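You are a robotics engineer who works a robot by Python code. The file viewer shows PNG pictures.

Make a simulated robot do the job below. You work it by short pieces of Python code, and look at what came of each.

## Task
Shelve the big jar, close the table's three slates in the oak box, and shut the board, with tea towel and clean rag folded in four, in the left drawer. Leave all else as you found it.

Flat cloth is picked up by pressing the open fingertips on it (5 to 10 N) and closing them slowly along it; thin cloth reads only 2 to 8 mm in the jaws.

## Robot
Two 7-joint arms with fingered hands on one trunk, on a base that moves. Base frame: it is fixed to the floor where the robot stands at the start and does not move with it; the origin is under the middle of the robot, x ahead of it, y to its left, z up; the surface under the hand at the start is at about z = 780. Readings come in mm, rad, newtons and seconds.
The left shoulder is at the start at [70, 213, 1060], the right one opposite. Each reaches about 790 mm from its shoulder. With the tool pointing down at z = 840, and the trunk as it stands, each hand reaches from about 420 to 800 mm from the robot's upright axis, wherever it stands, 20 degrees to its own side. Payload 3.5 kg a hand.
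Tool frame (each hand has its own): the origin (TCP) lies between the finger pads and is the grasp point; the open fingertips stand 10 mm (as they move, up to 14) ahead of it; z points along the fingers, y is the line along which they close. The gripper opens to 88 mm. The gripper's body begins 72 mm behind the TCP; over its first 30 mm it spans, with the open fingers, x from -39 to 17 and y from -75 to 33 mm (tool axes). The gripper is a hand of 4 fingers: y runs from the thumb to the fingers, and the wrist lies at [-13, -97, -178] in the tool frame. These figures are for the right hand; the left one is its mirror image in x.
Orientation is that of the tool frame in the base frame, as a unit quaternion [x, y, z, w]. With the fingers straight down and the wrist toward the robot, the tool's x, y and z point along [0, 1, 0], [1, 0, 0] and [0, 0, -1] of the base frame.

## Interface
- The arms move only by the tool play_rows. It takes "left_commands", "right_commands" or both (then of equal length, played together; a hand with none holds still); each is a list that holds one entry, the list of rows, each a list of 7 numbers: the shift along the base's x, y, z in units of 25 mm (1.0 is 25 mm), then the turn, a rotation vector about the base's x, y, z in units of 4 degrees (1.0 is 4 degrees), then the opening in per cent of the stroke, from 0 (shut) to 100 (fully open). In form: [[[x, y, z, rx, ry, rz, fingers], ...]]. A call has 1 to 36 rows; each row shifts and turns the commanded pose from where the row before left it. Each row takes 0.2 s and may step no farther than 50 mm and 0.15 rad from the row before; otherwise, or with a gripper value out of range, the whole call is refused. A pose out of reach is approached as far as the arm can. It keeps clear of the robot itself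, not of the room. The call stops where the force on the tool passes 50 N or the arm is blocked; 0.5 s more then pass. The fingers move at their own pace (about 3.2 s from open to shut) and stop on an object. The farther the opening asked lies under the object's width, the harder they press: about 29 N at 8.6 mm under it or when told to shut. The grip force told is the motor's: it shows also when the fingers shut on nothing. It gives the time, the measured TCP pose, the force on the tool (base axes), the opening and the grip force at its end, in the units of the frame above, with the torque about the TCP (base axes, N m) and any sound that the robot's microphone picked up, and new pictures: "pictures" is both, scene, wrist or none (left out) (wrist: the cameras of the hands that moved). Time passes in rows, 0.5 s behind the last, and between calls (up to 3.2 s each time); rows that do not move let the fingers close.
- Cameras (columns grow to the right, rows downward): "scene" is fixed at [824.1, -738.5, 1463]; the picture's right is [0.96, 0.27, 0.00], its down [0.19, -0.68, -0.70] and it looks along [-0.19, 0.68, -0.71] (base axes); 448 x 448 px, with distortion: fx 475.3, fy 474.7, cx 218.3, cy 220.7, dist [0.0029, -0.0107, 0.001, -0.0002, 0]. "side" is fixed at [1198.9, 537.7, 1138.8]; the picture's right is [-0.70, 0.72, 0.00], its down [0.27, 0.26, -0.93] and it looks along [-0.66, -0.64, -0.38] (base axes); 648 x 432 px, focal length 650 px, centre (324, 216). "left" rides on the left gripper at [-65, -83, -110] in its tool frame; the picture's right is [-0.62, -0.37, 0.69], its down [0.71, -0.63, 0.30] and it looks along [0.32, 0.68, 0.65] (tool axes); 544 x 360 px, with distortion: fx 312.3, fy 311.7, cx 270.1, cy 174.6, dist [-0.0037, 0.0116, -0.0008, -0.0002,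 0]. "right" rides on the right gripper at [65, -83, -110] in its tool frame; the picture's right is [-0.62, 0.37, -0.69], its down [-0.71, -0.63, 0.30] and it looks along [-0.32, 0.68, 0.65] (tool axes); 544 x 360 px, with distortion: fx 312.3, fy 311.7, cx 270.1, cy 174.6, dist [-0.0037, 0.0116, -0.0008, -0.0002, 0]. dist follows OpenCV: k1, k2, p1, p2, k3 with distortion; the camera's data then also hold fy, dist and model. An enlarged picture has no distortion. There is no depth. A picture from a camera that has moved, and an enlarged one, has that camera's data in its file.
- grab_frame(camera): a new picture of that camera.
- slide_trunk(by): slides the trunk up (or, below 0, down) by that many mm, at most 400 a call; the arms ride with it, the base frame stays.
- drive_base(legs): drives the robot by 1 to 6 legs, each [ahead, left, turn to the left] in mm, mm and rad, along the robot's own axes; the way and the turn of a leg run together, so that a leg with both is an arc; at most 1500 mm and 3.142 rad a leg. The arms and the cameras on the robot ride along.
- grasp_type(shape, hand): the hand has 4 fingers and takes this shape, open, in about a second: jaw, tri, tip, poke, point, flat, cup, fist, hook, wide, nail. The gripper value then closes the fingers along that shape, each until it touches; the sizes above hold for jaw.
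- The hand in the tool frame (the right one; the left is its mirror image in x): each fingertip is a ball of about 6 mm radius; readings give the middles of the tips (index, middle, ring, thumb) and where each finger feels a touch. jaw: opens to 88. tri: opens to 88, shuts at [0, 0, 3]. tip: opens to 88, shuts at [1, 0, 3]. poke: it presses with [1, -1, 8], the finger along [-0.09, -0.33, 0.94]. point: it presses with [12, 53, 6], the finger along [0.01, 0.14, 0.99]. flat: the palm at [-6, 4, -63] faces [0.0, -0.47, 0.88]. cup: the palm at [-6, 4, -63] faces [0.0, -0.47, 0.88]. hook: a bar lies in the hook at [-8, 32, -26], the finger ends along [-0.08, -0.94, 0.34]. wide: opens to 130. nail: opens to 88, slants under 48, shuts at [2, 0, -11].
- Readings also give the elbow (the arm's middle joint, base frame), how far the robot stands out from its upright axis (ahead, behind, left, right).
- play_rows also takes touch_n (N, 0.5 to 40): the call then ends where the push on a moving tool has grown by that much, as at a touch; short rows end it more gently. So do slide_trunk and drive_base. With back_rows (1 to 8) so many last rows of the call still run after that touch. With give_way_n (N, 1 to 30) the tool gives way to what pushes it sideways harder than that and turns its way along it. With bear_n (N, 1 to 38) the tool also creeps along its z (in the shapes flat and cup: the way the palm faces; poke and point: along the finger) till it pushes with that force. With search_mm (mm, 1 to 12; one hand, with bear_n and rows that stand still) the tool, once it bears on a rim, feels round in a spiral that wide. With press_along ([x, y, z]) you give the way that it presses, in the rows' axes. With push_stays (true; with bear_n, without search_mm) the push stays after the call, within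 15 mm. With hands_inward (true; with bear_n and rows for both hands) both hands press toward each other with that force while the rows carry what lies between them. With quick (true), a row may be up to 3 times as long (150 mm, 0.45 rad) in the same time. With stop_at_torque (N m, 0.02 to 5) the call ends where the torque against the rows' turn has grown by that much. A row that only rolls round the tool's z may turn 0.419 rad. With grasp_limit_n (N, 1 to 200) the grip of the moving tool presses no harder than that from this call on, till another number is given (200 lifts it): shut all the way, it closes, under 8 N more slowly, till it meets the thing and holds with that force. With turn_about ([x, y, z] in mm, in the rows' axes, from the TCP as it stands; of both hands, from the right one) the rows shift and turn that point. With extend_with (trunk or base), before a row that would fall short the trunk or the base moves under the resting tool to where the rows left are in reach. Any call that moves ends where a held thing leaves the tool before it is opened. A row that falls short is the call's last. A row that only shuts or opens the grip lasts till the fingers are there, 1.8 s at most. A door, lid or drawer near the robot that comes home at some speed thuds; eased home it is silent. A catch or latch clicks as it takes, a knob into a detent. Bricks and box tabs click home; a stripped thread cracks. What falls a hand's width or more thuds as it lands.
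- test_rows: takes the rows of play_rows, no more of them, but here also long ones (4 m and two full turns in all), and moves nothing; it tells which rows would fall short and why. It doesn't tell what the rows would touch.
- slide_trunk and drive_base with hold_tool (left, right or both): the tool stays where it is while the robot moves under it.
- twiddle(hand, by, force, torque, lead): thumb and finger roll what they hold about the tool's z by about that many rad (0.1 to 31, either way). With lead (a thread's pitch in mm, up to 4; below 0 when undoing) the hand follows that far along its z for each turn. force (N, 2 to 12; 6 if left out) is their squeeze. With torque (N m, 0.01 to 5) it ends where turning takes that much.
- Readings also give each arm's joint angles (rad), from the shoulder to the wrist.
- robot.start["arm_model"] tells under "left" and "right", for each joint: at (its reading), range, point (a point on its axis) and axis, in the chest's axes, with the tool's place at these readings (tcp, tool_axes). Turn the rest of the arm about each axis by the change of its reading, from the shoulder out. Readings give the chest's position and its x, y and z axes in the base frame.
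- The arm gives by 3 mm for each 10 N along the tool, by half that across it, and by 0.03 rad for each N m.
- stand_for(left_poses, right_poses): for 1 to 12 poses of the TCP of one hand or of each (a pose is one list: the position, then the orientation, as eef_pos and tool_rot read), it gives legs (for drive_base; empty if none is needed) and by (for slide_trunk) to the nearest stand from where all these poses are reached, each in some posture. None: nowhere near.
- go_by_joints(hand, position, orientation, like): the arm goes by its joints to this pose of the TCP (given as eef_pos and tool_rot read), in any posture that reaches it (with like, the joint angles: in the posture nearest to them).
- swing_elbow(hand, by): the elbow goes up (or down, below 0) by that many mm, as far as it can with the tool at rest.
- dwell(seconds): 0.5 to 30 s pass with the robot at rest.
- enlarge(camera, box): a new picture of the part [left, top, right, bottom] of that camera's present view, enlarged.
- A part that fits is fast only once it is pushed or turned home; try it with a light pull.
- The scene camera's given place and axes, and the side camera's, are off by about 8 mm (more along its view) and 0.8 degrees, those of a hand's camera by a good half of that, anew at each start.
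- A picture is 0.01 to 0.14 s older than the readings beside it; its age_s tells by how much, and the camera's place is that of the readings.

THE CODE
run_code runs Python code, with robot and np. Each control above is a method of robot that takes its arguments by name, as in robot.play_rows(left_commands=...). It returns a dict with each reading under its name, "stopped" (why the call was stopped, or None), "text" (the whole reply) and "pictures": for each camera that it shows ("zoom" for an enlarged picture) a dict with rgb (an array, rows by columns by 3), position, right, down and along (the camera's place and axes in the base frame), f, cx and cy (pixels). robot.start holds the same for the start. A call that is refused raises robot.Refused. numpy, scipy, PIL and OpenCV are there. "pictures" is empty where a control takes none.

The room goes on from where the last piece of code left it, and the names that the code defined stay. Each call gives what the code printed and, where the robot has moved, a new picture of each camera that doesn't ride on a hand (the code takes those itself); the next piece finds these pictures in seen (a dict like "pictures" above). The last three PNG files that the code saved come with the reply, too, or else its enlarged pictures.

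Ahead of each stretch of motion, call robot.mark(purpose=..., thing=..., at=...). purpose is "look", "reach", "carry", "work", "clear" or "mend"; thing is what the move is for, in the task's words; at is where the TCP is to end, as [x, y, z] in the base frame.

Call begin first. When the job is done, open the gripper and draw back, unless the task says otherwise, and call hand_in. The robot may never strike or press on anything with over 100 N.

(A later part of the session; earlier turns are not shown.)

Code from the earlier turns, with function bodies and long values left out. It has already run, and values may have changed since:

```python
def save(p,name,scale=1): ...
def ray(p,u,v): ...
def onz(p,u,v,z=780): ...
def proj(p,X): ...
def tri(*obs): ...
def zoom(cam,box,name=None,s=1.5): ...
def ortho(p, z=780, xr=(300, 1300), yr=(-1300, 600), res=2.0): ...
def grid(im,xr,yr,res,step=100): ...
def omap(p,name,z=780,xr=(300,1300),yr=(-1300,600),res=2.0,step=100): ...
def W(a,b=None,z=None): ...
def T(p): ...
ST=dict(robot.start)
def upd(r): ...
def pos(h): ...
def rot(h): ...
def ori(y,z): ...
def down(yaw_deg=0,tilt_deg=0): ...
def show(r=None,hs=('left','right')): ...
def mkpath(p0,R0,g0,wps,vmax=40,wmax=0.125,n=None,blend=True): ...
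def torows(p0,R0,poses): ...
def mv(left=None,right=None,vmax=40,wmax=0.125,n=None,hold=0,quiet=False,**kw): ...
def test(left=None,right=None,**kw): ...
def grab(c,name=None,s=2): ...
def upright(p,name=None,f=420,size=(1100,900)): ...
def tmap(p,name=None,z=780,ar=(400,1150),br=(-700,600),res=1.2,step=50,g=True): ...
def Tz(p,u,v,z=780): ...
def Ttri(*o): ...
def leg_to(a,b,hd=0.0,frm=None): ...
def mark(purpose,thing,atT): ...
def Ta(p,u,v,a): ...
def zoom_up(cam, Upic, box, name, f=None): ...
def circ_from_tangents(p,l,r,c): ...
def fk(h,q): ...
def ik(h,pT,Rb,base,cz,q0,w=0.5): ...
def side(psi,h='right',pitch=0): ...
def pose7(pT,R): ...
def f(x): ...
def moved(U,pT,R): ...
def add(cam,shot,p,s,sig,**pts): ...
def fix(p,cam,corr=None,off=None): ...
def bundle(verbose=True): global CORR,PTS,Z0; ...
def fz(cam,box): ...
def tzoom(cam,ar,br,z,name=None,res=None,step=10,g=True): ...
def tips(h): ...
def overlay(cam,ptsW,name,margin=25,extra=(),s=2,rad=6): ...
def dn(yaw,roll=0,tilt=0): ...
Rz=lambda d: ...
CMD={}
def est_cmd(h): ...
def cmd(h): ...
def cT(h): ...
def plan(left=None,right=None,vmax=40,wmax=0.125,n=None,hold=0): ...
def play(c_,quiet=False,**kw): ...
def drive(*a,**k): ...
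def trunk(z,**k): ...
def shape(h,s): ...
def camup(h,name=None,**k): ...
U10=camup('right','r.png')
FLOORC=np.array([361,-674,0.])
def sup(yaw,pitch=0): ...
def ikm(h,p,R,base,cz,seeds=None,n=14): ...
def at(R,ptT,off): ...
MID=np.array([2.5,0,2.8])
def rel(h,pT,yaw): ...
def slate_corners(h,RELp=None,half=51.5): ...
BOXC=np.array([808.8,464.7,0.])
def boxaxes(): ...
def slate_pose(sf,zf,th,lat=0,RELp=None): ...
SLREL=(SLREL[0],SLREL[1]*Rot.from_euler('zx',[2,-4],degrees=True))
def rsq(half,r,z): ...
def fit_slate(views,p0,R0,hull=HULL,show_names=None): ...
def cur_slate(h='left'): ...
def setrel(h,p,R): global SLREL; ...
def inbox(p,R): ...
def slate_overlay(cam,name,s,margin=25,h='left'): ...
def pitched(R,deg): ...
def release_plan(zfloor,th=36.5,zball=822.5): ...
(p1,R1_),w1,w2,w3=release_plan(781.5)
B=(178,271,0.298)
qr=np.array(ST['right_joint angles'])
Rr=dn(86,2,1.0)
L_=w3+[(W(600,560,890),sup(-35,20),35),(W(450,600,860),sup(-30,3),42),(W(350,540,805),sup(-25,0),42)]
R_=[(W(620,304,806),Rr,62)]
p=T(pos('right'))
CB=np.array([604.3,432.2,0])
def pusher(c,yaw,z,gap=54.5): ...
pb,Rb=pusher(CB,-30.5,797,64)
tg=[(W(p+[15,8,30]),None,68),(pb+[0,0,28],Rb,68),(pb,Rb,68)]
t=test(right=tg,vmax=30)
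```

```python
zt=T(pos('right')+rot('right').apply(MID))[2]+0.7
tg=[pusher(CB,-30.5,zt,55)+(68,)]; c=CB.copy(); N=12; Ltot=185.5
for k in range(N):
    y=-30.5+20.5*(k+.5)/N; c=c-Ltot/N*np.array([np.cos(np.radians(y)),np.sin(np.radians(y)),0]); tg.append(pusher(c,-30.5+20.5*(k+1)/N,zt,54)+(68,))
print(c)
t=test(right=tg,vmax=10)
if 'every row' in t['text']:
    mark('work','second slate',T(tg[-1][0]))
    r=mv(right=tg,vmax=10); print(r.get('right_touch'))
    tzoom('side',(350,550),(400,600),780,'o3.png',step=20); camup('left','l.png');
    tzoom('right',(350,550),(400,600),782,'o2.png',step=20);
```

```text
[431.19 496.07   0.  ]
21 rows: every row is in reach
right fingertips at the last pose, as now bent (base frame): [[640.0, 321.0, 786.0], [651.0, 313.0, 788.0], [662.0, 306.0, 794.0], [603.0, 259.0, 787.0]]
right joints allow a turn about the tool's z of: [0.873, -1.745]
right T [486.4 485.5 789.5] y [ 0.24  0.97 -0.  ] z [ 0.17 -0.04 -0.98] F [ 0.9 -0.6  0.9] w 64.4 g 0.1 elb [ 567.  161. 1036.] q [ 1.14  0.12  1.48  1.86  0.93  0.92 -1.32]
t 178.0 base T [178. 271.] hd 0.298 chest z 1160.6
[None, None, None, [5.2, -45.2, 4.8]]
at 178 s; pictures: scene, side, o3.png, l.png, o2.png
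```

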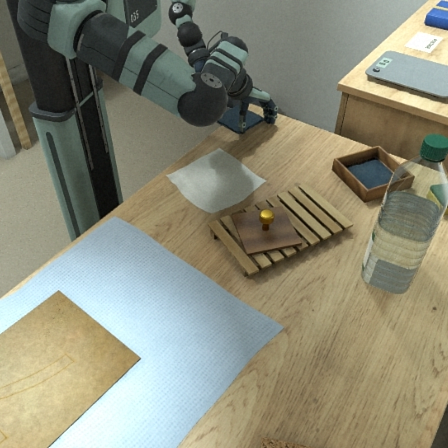

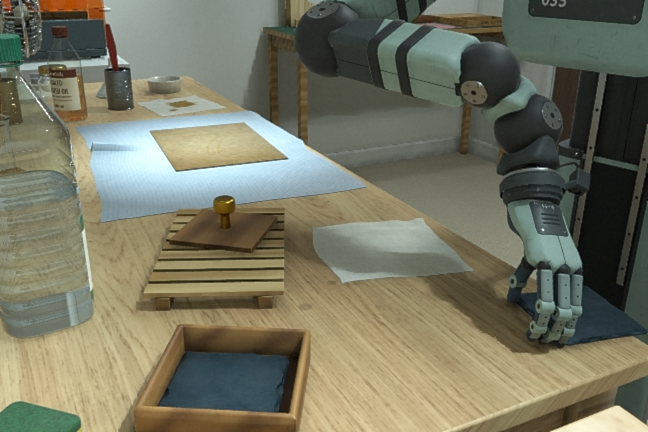

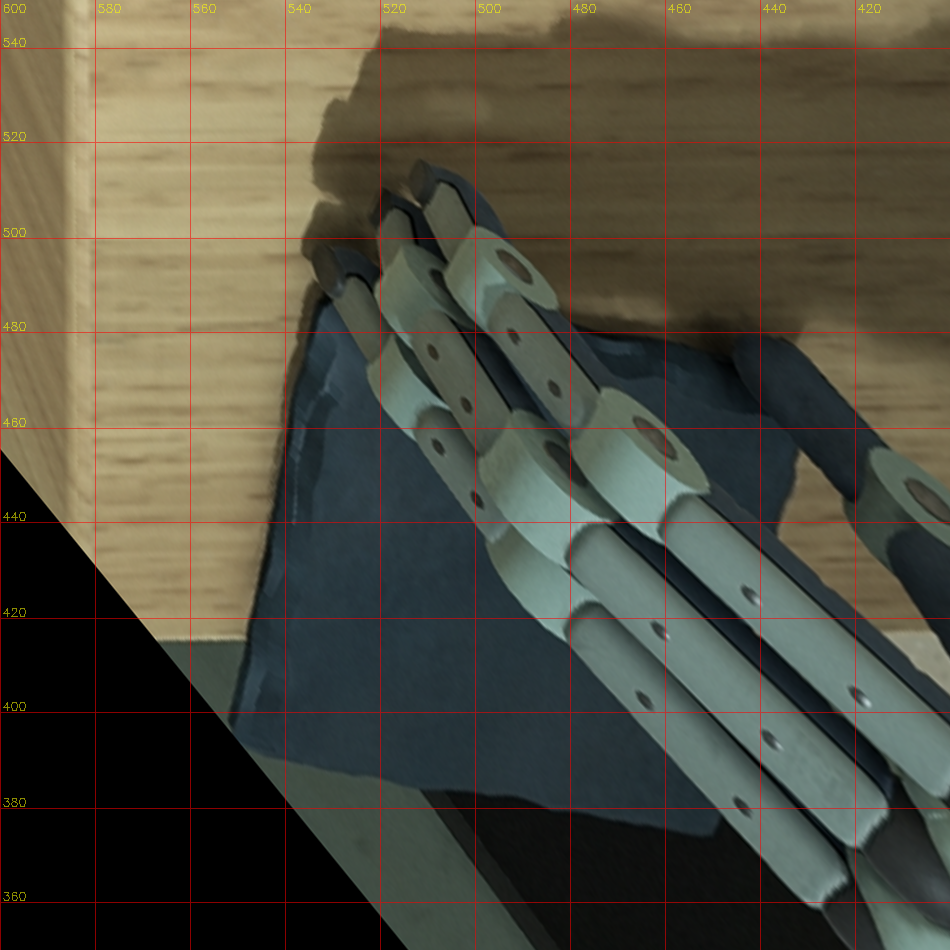

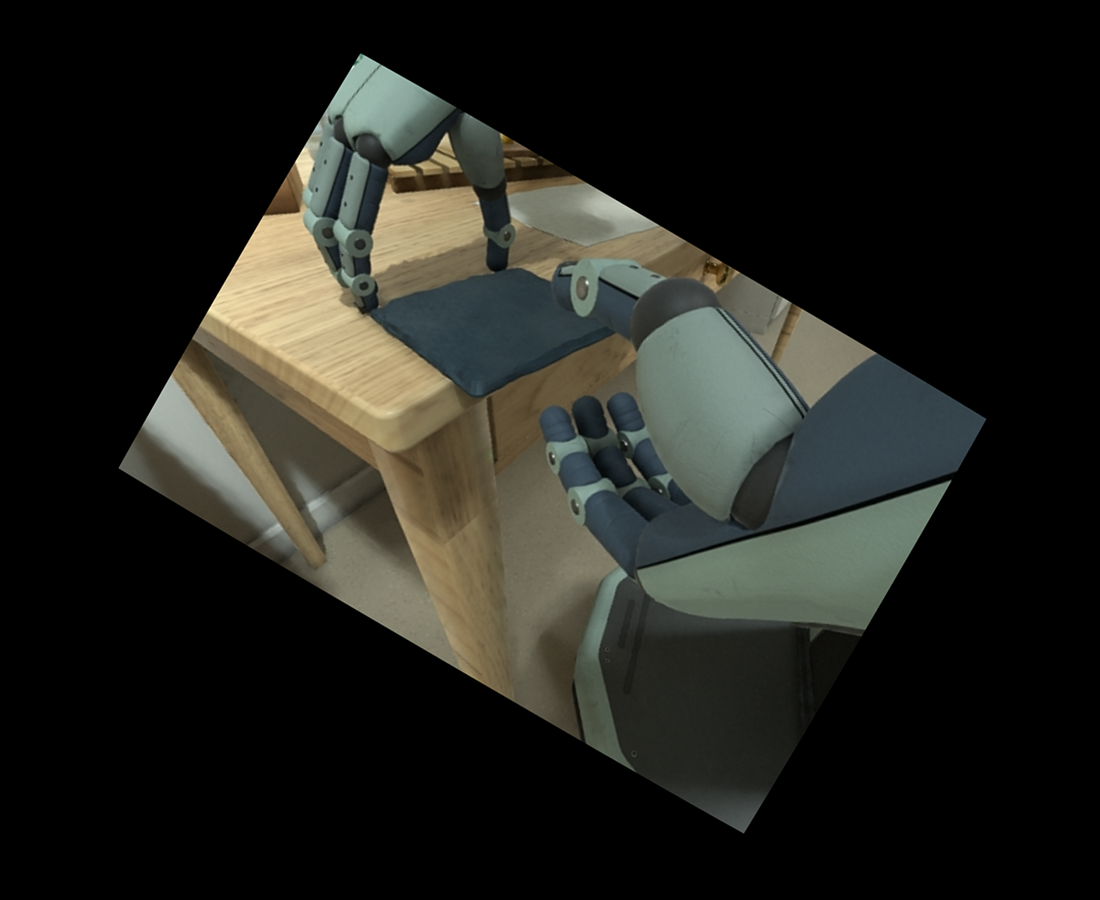

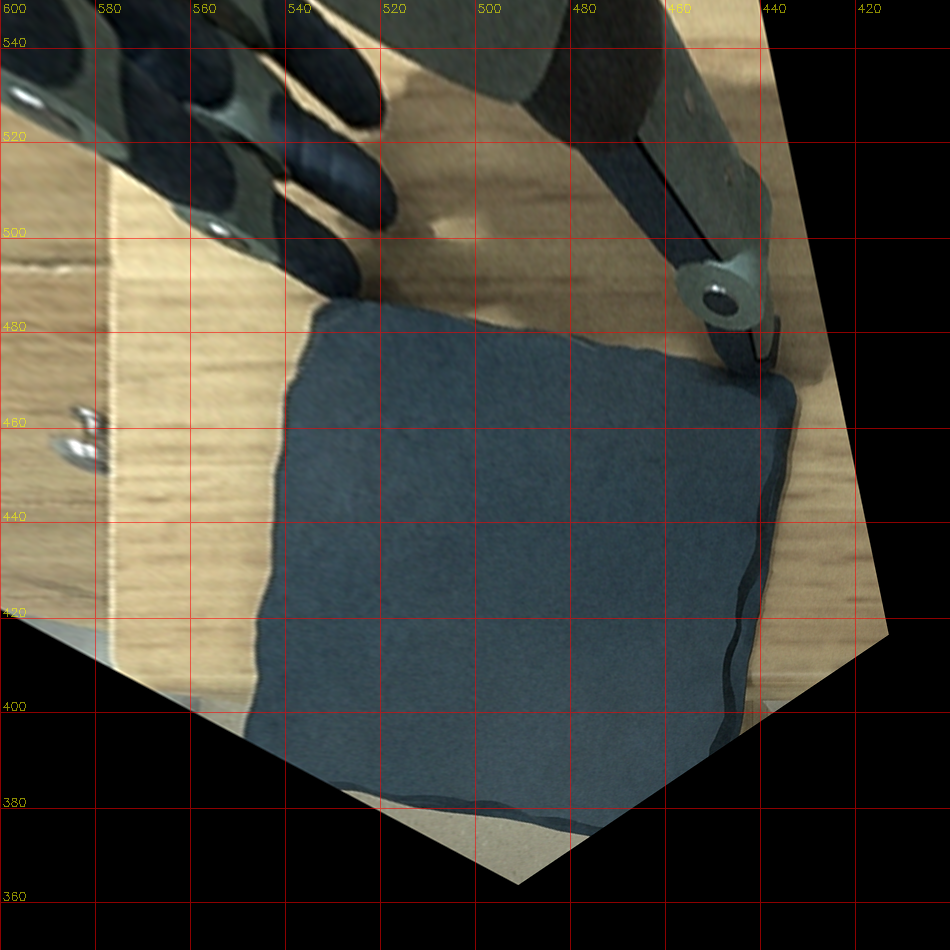

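```python
Rl=sup(-20,-1); dz=T(Rl.as_matrix()[:,2]); PB=np.array([395,501,781])
mark('reach','second slate',PB)
tg=[(W(PB-38*dz+[0,4,1]),Rl,40),(W(PB),Rl,36)]
t=test(left=tg,vmax=18)
if 'every row' in t['text']:
    r=mv(left=tg,vmax=18)
    print([T(t).round(1) for t in tips('left')],r.get('left_touch'))
    Ov3=overlay('side',tips('left'),'z1.png',s=1.6,margin=42)
    camup('left','l.png');
```

```text
6 rows: every row is in reach
left fingertips at the last pose, as now bent (base frame): [[549.0, 336.0, 757.0], [540.0, 325.0, 757.0], [528.0, 317.0, 757.0], [544.0, 333.0, 807.0]]
left joints allow a turn about the tool's z of: [1.571, -2.793]
left T [394.5 501.4 782.2] y [ 0.02 -0.   -1.  ] z [ 0.94 -0.35  0.02] F [-0.3  0.9 -0.1] w 30.9 g 0.0 elb [  45.  722. 1030.] q [ 2.55  2.01 -0.81  2.3  -0.43  0.26  0.36]
t 179.7 base T [178. 271.] hd 0.298 chest z 1160.7
[array([398.8, 504.7, 760.1]), array([395.2, 492.1, 760.1]), array([387.5, 480.2, 759.8]), array([396.4, 499. , 804.2])] None
at 180 s; pictures: scene, side, z1.png, l.png
```

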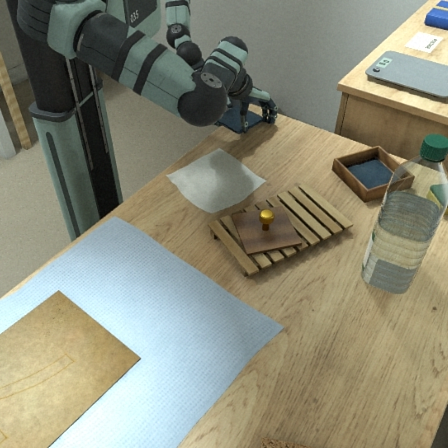

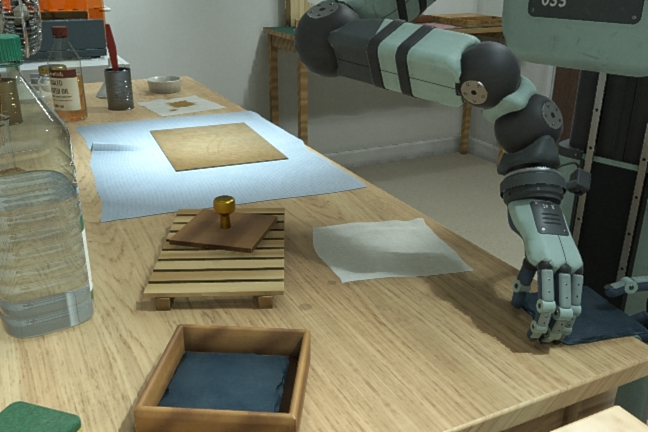

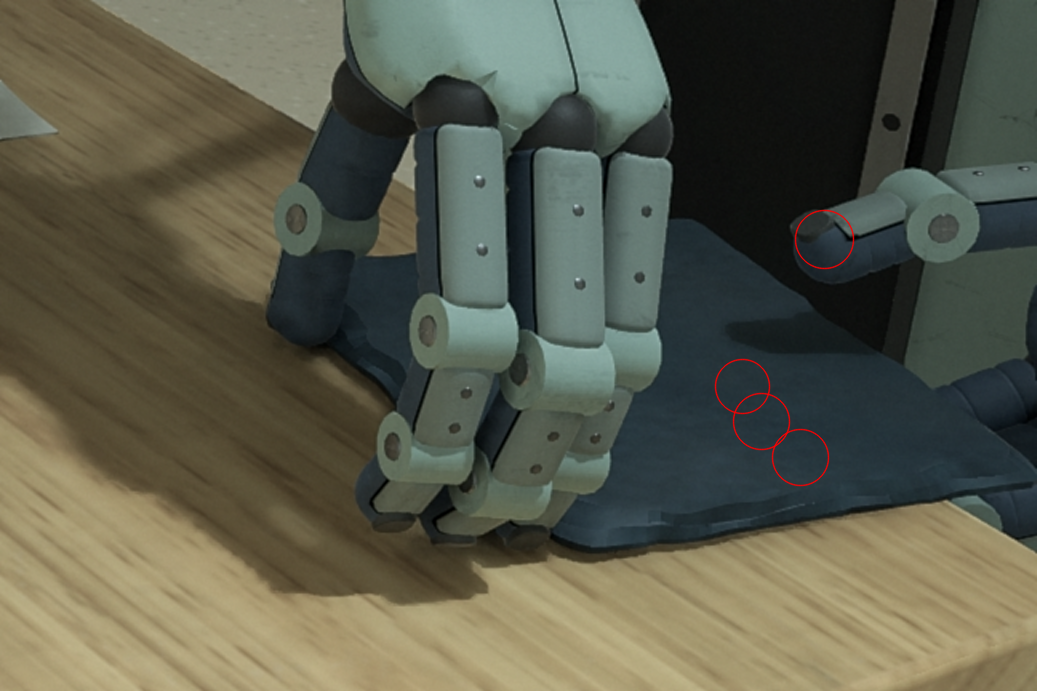

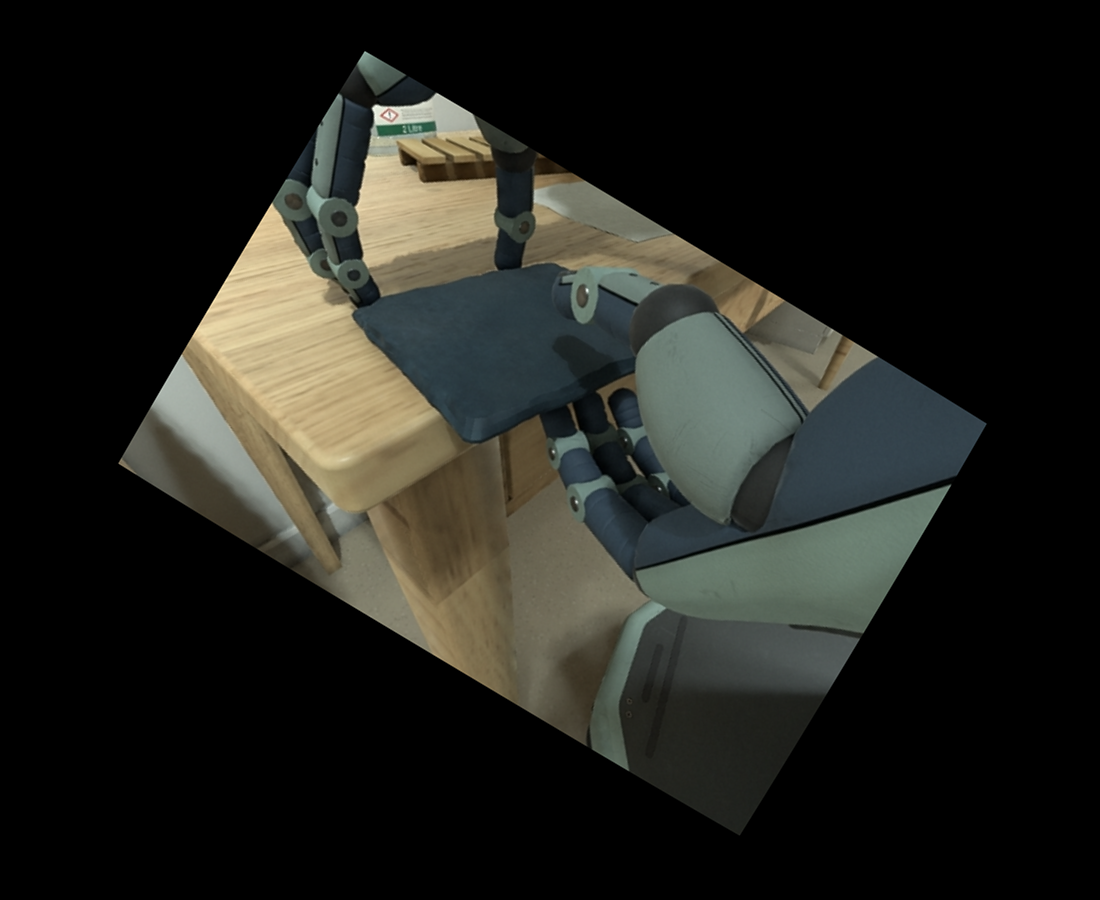

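```python
r=mv(left=[(W(397.3,500.5,781),Rl,24)],n=2,quiet=True)
r=mv(left=[(None,None,0)],n=1,hold=2)
tch=r.get('left_touch'); print(ST['left_fingertips'],tch)
if ST['left_grasp_force']>25 and tch and all(x is not None for x in tch):
    SLA=SLREL
    ph,Rh_=slate_pose(45,826,38)
    mark('carry','second slate',T(ph))
    R_=[(W(515,478,812),None,68),(W(570,380,860),dn(70,0,0),80)]
    L_=[(W(397.5,502,786),Rl,0),(W(408,535,822),sup(-23,0),0)]
    t=test(left=L_,right=R_,vmax=22)
    if 'every row' in t['text']:
        r=mv(left=L_,right=R_,vmax=22)
        R_=[(W(640,150,880),dn(45,0,0),100)]
        for L_ in [[(W(470,590,870),sup(-35,5),0),(W(640,560,900),sup(-38,20),0),(ph,Rh_,0)],[(W(480,610,860),sup(-35,3),0),(W(640,570,890),sup(-38,20),0),(ph,Rh_,0)]]:
            t=test(left=L_,right=R_,vmax=30)
            if 'every row' in t['text']:
                r=mv(left=L_,right=R_,vmax=30); print(r.get('left_touch'))
                inbox(*cur_slate()); Qa=slate_overlay('side','z1.png',1.6); Qb=slate_overlay('scene','z2.png',2,14)
                break
```

```text
left joints allow a turn about the tool's z of: [1.571, -2.793]
left T [396.9 500.6 782.4] y [ 0.02 -0.   -1.  ] z [ 0.94 -0.35  0.02] F [-1.   0.9  0.2] w 0.0 g 28.9 elb [  46.  722. 1028.] q [ 2.56  2.01 -0.81  2.3  -0.42  0.27  0.36]
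t 182.7 base T [178. 271.] hd 0.298 chest z 1160.7
[[-4.5, 4.8, 2.6], [12.1, 4.1, 3.3], [23.1, 4.6, -0.2], [-0.7, -6.7, 2.7]] [[-5.1, 1.6, 3.6], [12.0, 2.5, 3.1], [23.2, 1.6, -0.5], [-1.3, -3.6, 2.7]]
9 rows: every row is in reach
left fingertips at the last pose, as now bent (base frame): [[572.0, 364.0, 819.0], [560.0, 351.0, 818.0], [551.0, 345.0, 818.0], [569.0, 361.0, 829.0]]
right fingertips at the last pose, as now bent (base frame): [[685.0, 191.0, 857.0], [695.0, 182.0, 857.0], [706.0, 173.0, 860.0], [642.0, 131.0, 857.0]]
left joints allow a turn about the tool's z of: [3.84, -2.793] | right joints allow a turn about the tool's z of: [0.524, -2.443]
left T [407.7 535.3 823.9] y [ 0. -0. -1.] z [ 0.92 -0.39  0.  ] F [-0.2  0.8 -1.5] w 0.0 g 28.7 elb [  80.  765. 1094.] q [ 2.55  1.73 -0.73  2.41 -0.41  0.27  0.58]
right T [569.7 379.6 860.2] y [0.34 0.94 0.  ] z [ 0.  0. -1.] F [-0.2 -0.2 -0.2] w 68.0 g 0.0 elb [ 589.   22. 1087.] q [ 1.27  0.61  1.68  2.11  1.01  0.53 -1.25]
t 185.0 base T [178. 271.] hd 0.298 chest z 1159.9
16 rows: left hand would fall short: row 6, 7, 8, 9, 10, 11, 12, 13, 14, 15, 16 (row 6: joint 1 at its end (1 is at the shoulder); short by 30.0 mm and 0.052 rad; another posture of the arm reaches the last pose; with extend_with the robot looks for a place from which the rows are in reach)
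left fingertips at the last pose, as now bent (base frame): [[910.0, 181.0, 881.0], [901.0, 174.0, 881.0], [886.0, 168.0, 886.0], [911.0, 175.0, 891.0]]
right fingertips at the last pose, as now bent (base frame): [[686.0, -58.0, 876.0], [693.0, -71.0, 876.0], [699.0, -83.0, 878.0], [614.0, -98.0, 877.0]]
17 rows: left hand would fall short: row 6, 7, 8, 9, 10, 11, 12, 13, 14, 15, 16, 17 (row 6: joint 1 at its end (1 is at the shoulder); short by 10.0 mm and 0.017 rad; another posture of the arm reaches the last pose; with extend_with the robot looks for a place from which the rows are in reach)
left fingertips at the last pose, as now bent (base frame): [[910.0, 181.0, 881.0], [901.0, 173.0, 882.0], [885.0, 167.0, 886.0], [910.0, 175.0, 891.0]]
right fingertips at the last pose, as now bent (base frame): [[687.0, -58.0, 876.0], [693.0, -71.0, 876.0], [699.0, -83.0, 878.0], [614.0, -98.0, 877.0]]
at 185 s; pictures: scene, side
```

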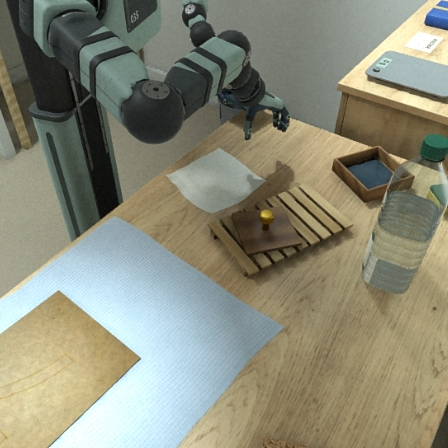

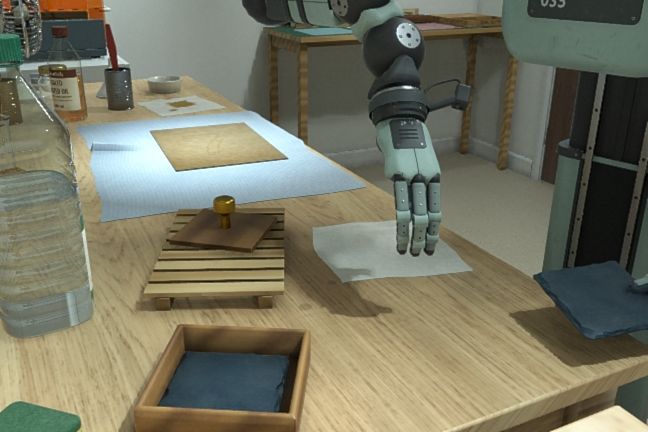

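```python
import itertools
ok=[]
for a1,b1,z1,y1,p1_ in itertools.product((440,470),(590,630),(860,900),(-25,-45),(0,10)):
    L_=[(W(a1,b1,z1),sup(y1,p1_),0),(W(640,565,900),sup(-38,20),0),(ph,Rh_,0)]
    c=plan(left=L_,vmax=30); tx=robot.test_rows(**c)['text'].split('\n')[0]
    if 'every row' in tx: ok.append((len(c['left_commands'][0]),a1,b1,z1,y1,p1_))
print(sorted(ok))
```

```text
[(16, 470, 590, 860, -45, 0), (16, 470, 590, 860, -25, 0), (16, 470, 590, 860, -25, 10), (17, 440, 590, 860, -45, 0), (17, 440, 590, 860, -25, 0), (17, 440, 590, 860, -25, 10), (17, 440, 590, 900, -45, 0), (17, 440, 590, 900, -45, 10), (17, 440, 590, 900, -25, 0), (17, 470, 590, 860, -45, 10), (17, 470, 590, 900, -45, 0), (17, 470, 590, 900, -45, 10), (17, 470, 590, 900, -25, 0), (17, 470, 590, 900, -25, 10), (18, 440, 590, 860, -45, 10), (18, 440, 630, 860, -45, 0), (18, 440, 630, 860, -45, 10), (18, 440, 630, 860, -25, 0), (18, 440, 630, 860, -25, 10), (18, 470, 630, 860, -45, 0), (18, 470, 630, 860, -45, 10), (18, 470, 630, 860, -25, 0), (18, 470, 630, 860, -25, 10), (18, 470, 630, 900, -45, 0), (18, 470, 630, 900, -45, 10), (18, 470, 630, 900, -25, 0), (18, 470, 630, 900, -25, 10), (19, 440, 630, 900, -45, 0), (19, 440, 630, 900, -45, 10), (19, 440, 630, 900, -25, 0), (19, 440, 630, 900, -25, 10)]
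at 185 s; pictures: scene, side
```

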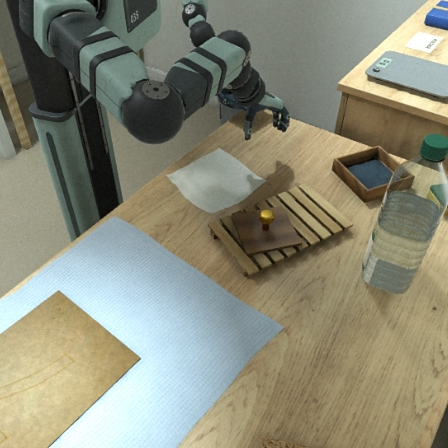

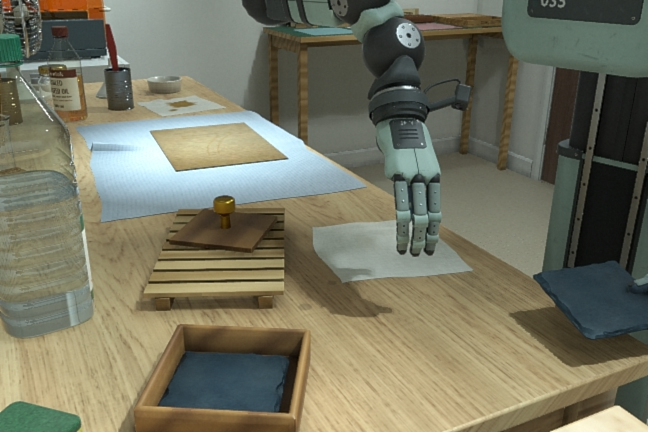

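```python
L_=[(W(455,595,872),sup(-28,0),0),(W(640,565,900),sup(-38,20),0),(ph,Rh_,0)]
t=test(left=L_,right=R_,vmax=30)
if 'every row' in t['text']: r=mv(left=L_,right=R_,vmax=30)
else:
    t=test(left=L_,vmax=30)
    if 'every row' in t['text']: r=mv(left=L_,vmax=30)
print(r.get('left_touch'))
inbox(*cur_slate()); Qa=slate_overlay('side','z1.png',1.6); Qb=slate_overlay('scene','z2.png',2,14)
```

```text
17 rows: every row is in reach
left fingertips at the last pose, as now bent (base frame): [[910.0, 181.0, 881.0], [901.0, 173.0, 881.0], [885.0, 167.0, 886.0], [910.0, 174.0, 891.0]]
right fingertips at the last pose, as now bent (base frame): [[687.0, -58.0, 876.0], [693.0, -71.0, 876.0], [699.0, -83.0, 878.0], [614.0, -98.0, 877.0]]
left joints allow a turn about the tool's z of: [1.92, -1.222] | right joints allow a turn about the tool's z of: [0.524, -1.571]
left T [790.4 476.6 887.5] y [-0.43  0.34 -0.84] z [ 0.66 -0.51 -0.55] F [-0.2  0.7 -1.1] w 0.0 g 28.6 elb [ 462.  571. 1224.] q [ 1.87  0.02  0.63  1.09  0.41 -0.53  2.02]
right T [640.5 149.1 878.2] y [ 0.7   0.71 -0.  ] z [-0. -0. -1.] F [ 0.  -0.3 -0.2] w 85.7 g 0.0 elb [ 462. -165. 1141.] q [ 1.26  1.42  1.7   2.31  0.84  0.36 -1.34]
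t 189.7 base T [178. 271.] hd 0.298 chest z 1159.7
[[-6.3, 4.3, 3.2], [10.7, 0.9, 2.6], [22.0, -0.8, -0.5], [0.2, -2.8, 2.5]]
corners FL,FR,NR,NL (s,lat,z): [[46.0, 49.3, 827.4], [45.4, -53.7, 827.4], [-36.0, -53.2, 890.5], [-35.4, 49.8, 890.5]]
at 190 s; pictures: scene, side, z1.png, z2.png
```

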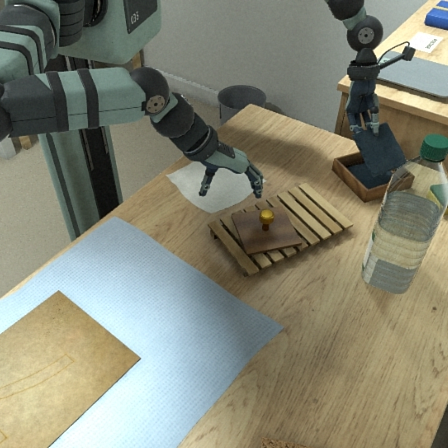

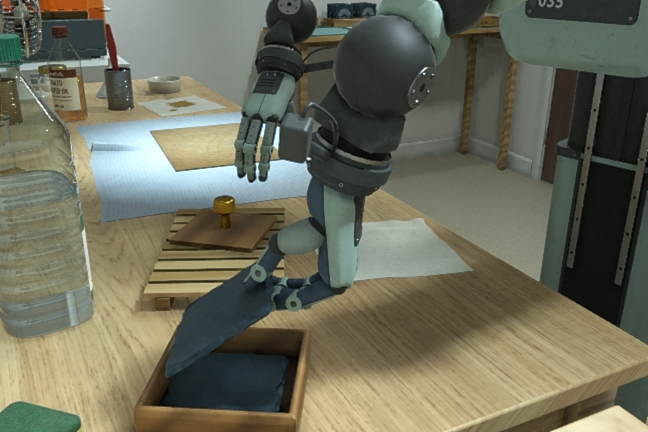

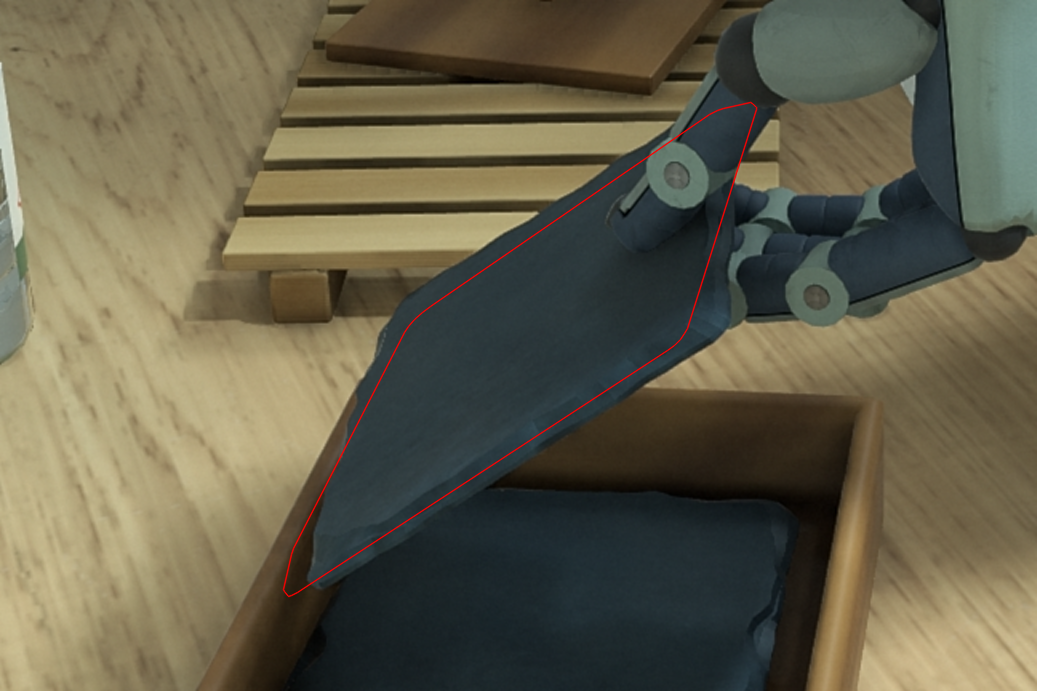

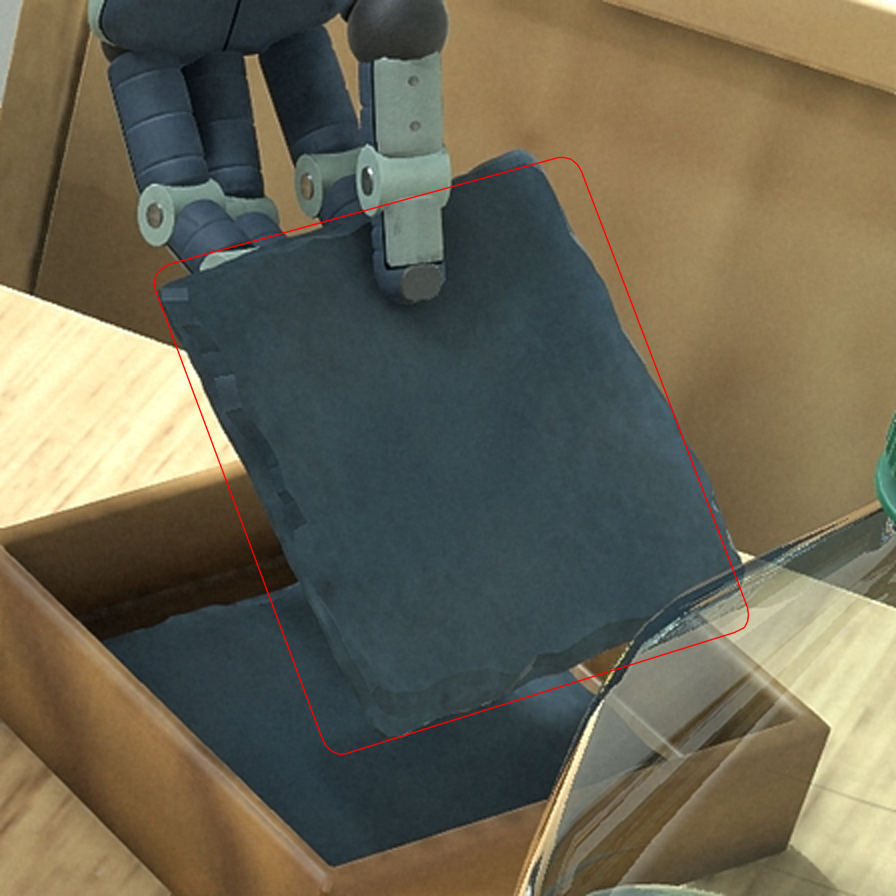

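```python
HULL=np.array(rsq(50.3,3,-2.4)+rsq(50.3,3,-1.2)+rsq(47,5,2.4))
views=[(Qb,2,[(388,738),(161,291),(522,150),(205,388),(287,558),(345,672),(480,708),(600,654),(600,275),(660,392),(720,500),(290,238),(465,176)]),
       (Qa,1.6,[(318,588),(500,478),(640,388),(724,332),(733,240),(314,545),(345,435),(378,345),(408,297),(530,220),(640,150)])]
p,R=fit_slate(views,*cur_slate(),hull=HULL); inbox(p,R); setrel('left',p,R)
ph,Rh_=slate_pose(48,815,36)
r=mv(left=[(ph,Rh_,0)],n=3)
inbox(*cur_slate())
Qa=slate_overlay('side','z1.png',1.6); Qb=slate_overlay('scene','z2.png',2,14); camup('left','l.png');
```

```text
rms 0.48
corners FL,FR,NR,NL (s,lat,z): [[40.8, 55.4, 831.0], [51.5, -47.0, 831.2], [-32.8, -55.7, 889.8], [-43.5, 46.8, 889.5]]
left joints allow a turn about the tool's z of: [3.491, -0.524]
left T [794.4 475.5 874. ] y [-0.4   0.4  -0.82] z [ 0.59 -0.57 -0.57] F [-0.1  0.2 -1. ] w 0.0 g 29.2 elb [ 468.  561. 1208.] q [ 1.82 -0.02  0.57  0.98  0.37 -0.63  1.92]
t 190.9 base T [178. 271.] hd 0.298 chest z 1159.7
corners FL,FR,NR,NL (s,lat,z): [[49.2, 49.4, 816.2], [48.4, -53.6, 815.9], [-35.0, -53.1, 876.4], [-34.1, 49.9, 876.7]]
at 191 s; pictures: scene, side, z1.png, z2.png, l.png
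```

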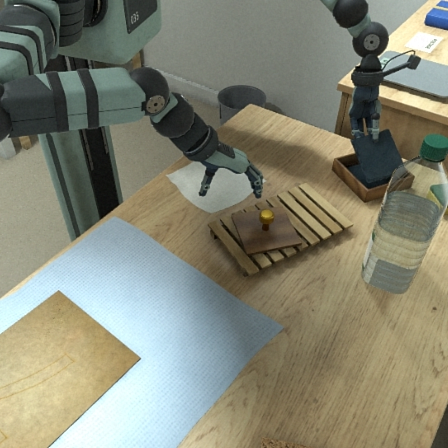

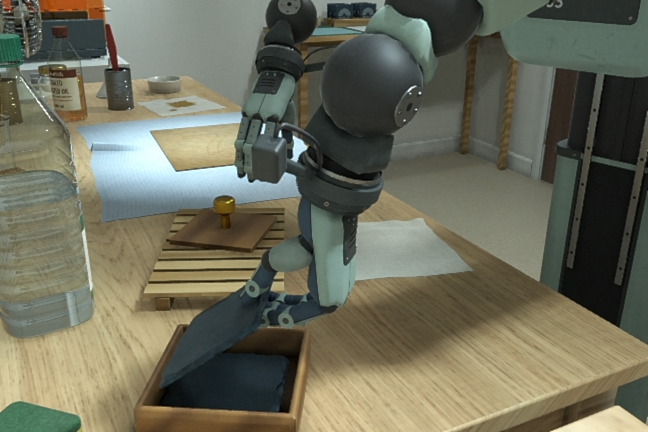

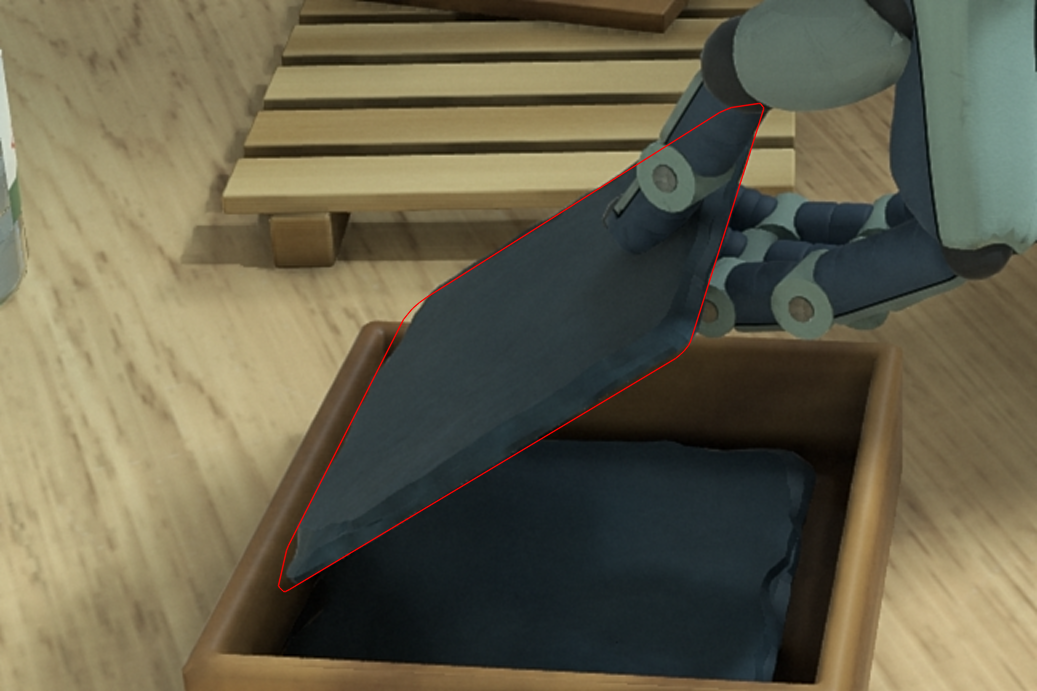

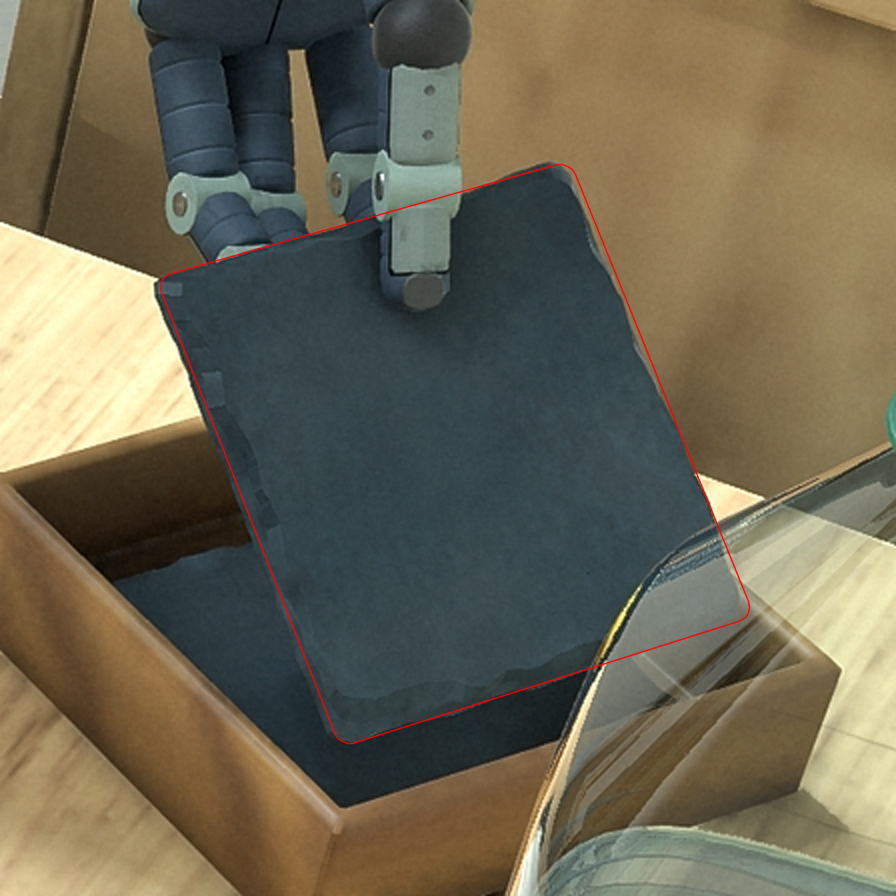

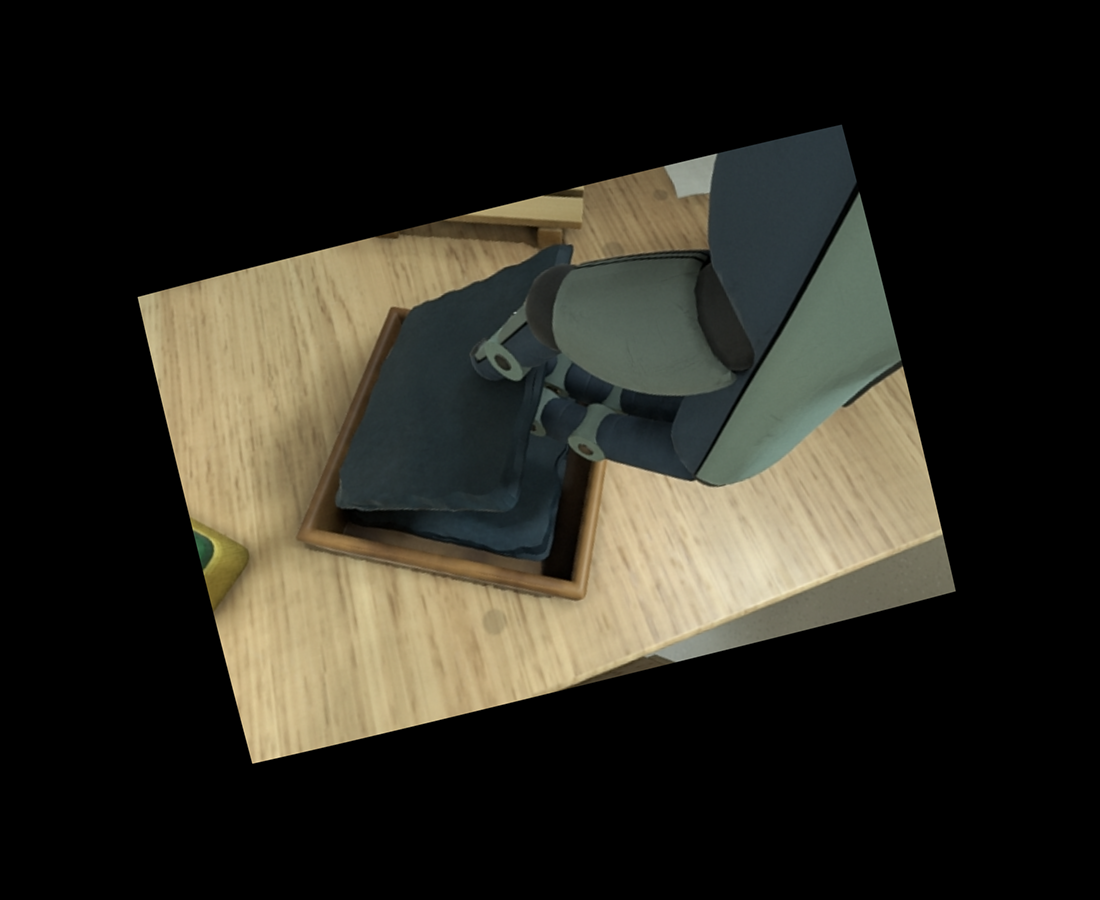

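```python
def release_plan(zfloor,th=36.5,zball=822.5,lat=0,sf=50,dp=13):
    e,l=boxaxes()
    p1,R1_=slate_pose(sf,zfloor-1.0,th,lat)
    ball0=T(p1+R1_.apply([2,5,2.5])); print('ball',((ball0-BOXC)@e).round(1),ball0[2].round(1))
    R2_=pitched(R1_,dp); off=np.array([2,17,3.])
    b1=ball0+[0,0,-2.5]; s0=(ball0-BOXC)@e
    b2=ball0-e*(s0+38); b2[2]=zball+1; b3=ball0-e*(s0+60); b3[2]=zball+1; b4=ball0-e*(s0+90); b4[2]=860
    return (p1,R1_),[(at(R2_,b1,off),R2_,25)],[(at(R2_,b2,off),R2_,25),(at(R2_,b3,off),R2_,25)],[(at(R2_,b4,off),R2_,25)]
(p1,R1_),w1,w2,w3=release_plan(787,33.5,lat=2.5,sf=49.5,dp=12)
mark('carry','second slate',T(p1))
r=mv(left=[slate_pose(48.5,811,35.5,2.5)+(0,),(p1,R1_,0)],vmax=7)
if not r['stopped'] and np.linalg.norm(np.array(ST['left_contact_force']))<4:
    mark('clear','second slate',T(w3[0][0]))
    c=plan(left=w1,n=4); p_,R_=CMD['left']
    ps=mkpath(w1[0][0],w1[0][1],25,w2,7); c['left_commands'][0]+=torows(w1[0][0],w1[0][1],ps)
    r=play(c)
    Db2=zoom('side',[110,260,380,432],'z2.png',1.6)
```

```text
ball -20.7 835.3
left joints allow a turn about the tool's z of: [3.316, -0.524]
left T [793.8 479.2 842. ] y [-0.37  0.39 -0.85] z [ 0.61 -0.59 -0.53] F [-0.2  0.6 -0.3] w 0.0 g 29.1 elb [ 469.  570. 1185.] q [ 1.74  0.01  0.58  0.97  0.32 -0.55  1.9 ]
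t 193.1 base T [178. 271.] hd 0.298 chest z 1159.7
left joints allow a turn about the tool's z of: [3.665, -0.524]
left T [767.1 493.7 839.7] y [-0.51  0.47 -0.72] z [ 0.5  -0.52 -0.69] F [-0.   0.4  0.1] w 23.7 g 0.0 elb [ 472.  549. 1193.] q [ 1.77 -0.07  0.51  0.92  0.46 -0.74  1.9 ]
t 195.7 base T [178. 271.] hd 0.298 chest z 1159.7
at 196 s; pictures: scene, side, z2.png
```

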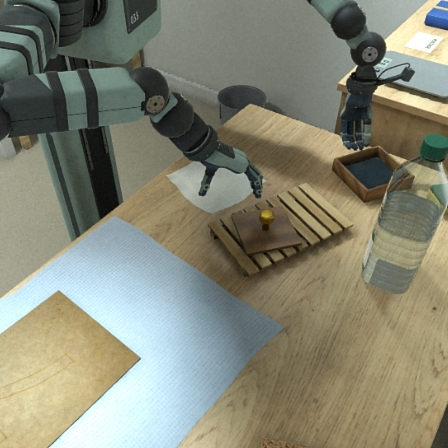

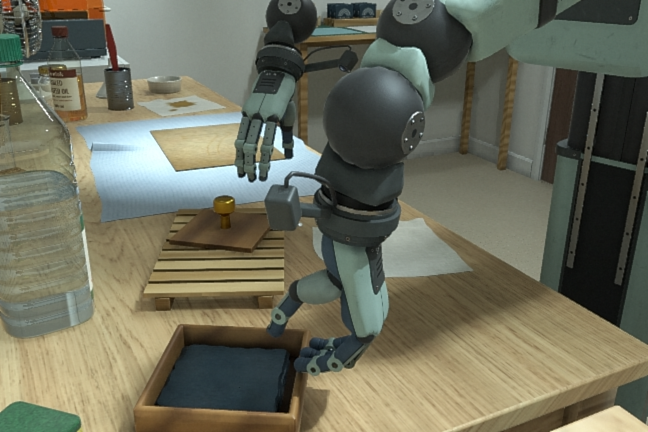

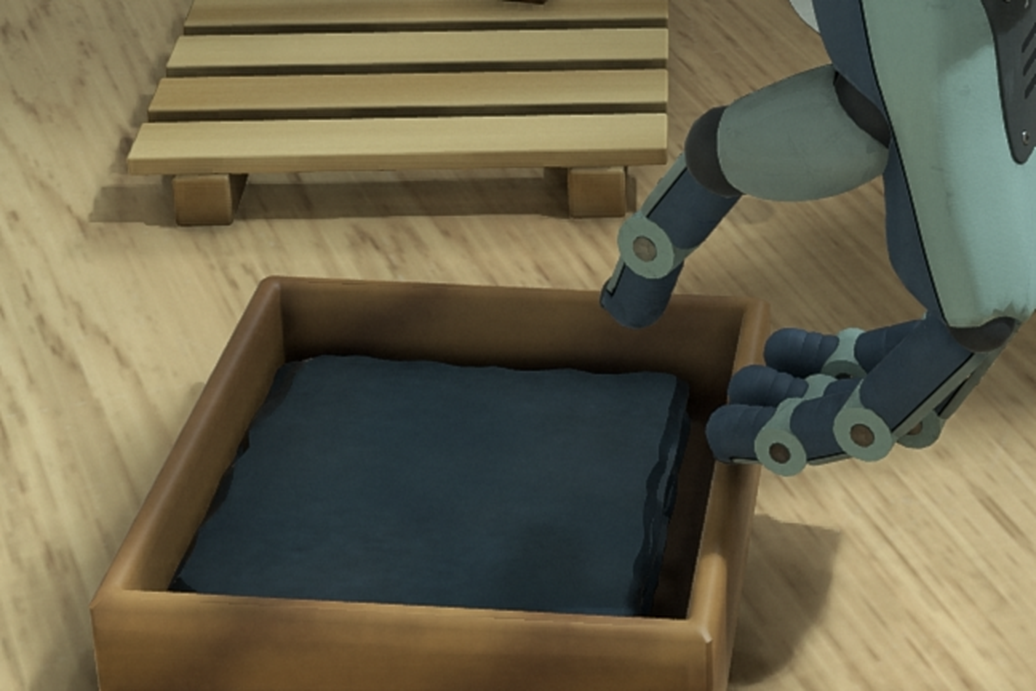

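```python
FY=-58.4; fe=np.array([np.cos(np.radians(FY)),np.sin(np.radians(FY)),0]); fl=np.array([-fe[1],fe[0],0])
TH_=np.array([0,-41,2.]); ST_=np.array([0.3,85.3,-18.8])
for B,cz in [((-90,-790,0.26),470),((-60,-800,0.3),500)]:
    print(B,cz)
    R=down(FY,9); print(' L',ikm('left',T(at(R,FLOORC-57*fe+[0,0,5],TH_)),R,B,cz))
    R=down(FY,30); print(' L2',ikm('left',T(at(R,FLOORC-0*fe+[0,0,75],TH_)),R,B,cz))
    R=down(FY+154,5); print(' R',ikm('right',T(at(R,FLOORC+57*fe+[0,0,6],ST_)),R,B,cz))
print('red bin',Tz(U10,350,232,0),'side table leg',Tz(U10,480,203,0))
```

```text
(-90, -790, 0.26) 470
 L (0.85143, array([ 1.27,  0.45,  1.  ,  1.44,  0.08, -0.07, -1.9 ]), 0.0, array([ 143., -397.,  375.]), array([ 298., -548.,  174.]))
 L2 (0.95143, array([ 1.2 ,  0.55,  1.17,  1.53, -0.13, -0.17, -1.97]), 0.0, array([ 122., -378.,  365.]), array([ 299., -550.,  203.]))
 R (0.9019699999999999, array([ 1.26,  0.59,  0.91,  1.25,  0.09, -0.42, -2.1 ]), 0.0, array([  300., -1057.,   376.]), array([ 423., -916.,  149.]))
(-60, -800, 0.3) 500
 L (0.84143, array([ 1.19,  0.44,  0.99,  1.42,  0.04, -0.07, -1.97]), 0.0, array([ 151., -402.,  384.]), array([ 298., -548.,  174.]))
 L2 (0.94143, array([ 1.13,  0.54,  1.15,  1.52, -0.16, -0.19, -2.04]), 0.0, array([ 128., -384.,  376.]), array([ 299., -550.,  203.]))
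 R (0.8719700000000001, array([ 1.17,  0.62,  0.92,  1.29,  0.04, -0.33, -2.13]), 0.0, array([  330., -1063.,   387.]), array([ 423., -916.,  149.]))
red bin [  210.3 -1889.5     0. ] side table leg [ -285.3 -1824.4     0. ]
at 196 s; pictures: none, as the robot has not moved
```

```python
import time
sc=grab('scene','sc.png',2); sd=grab('side','sd.png',1.6)
```

```text
at 196 s; pictures: sc.png, sd.png
```

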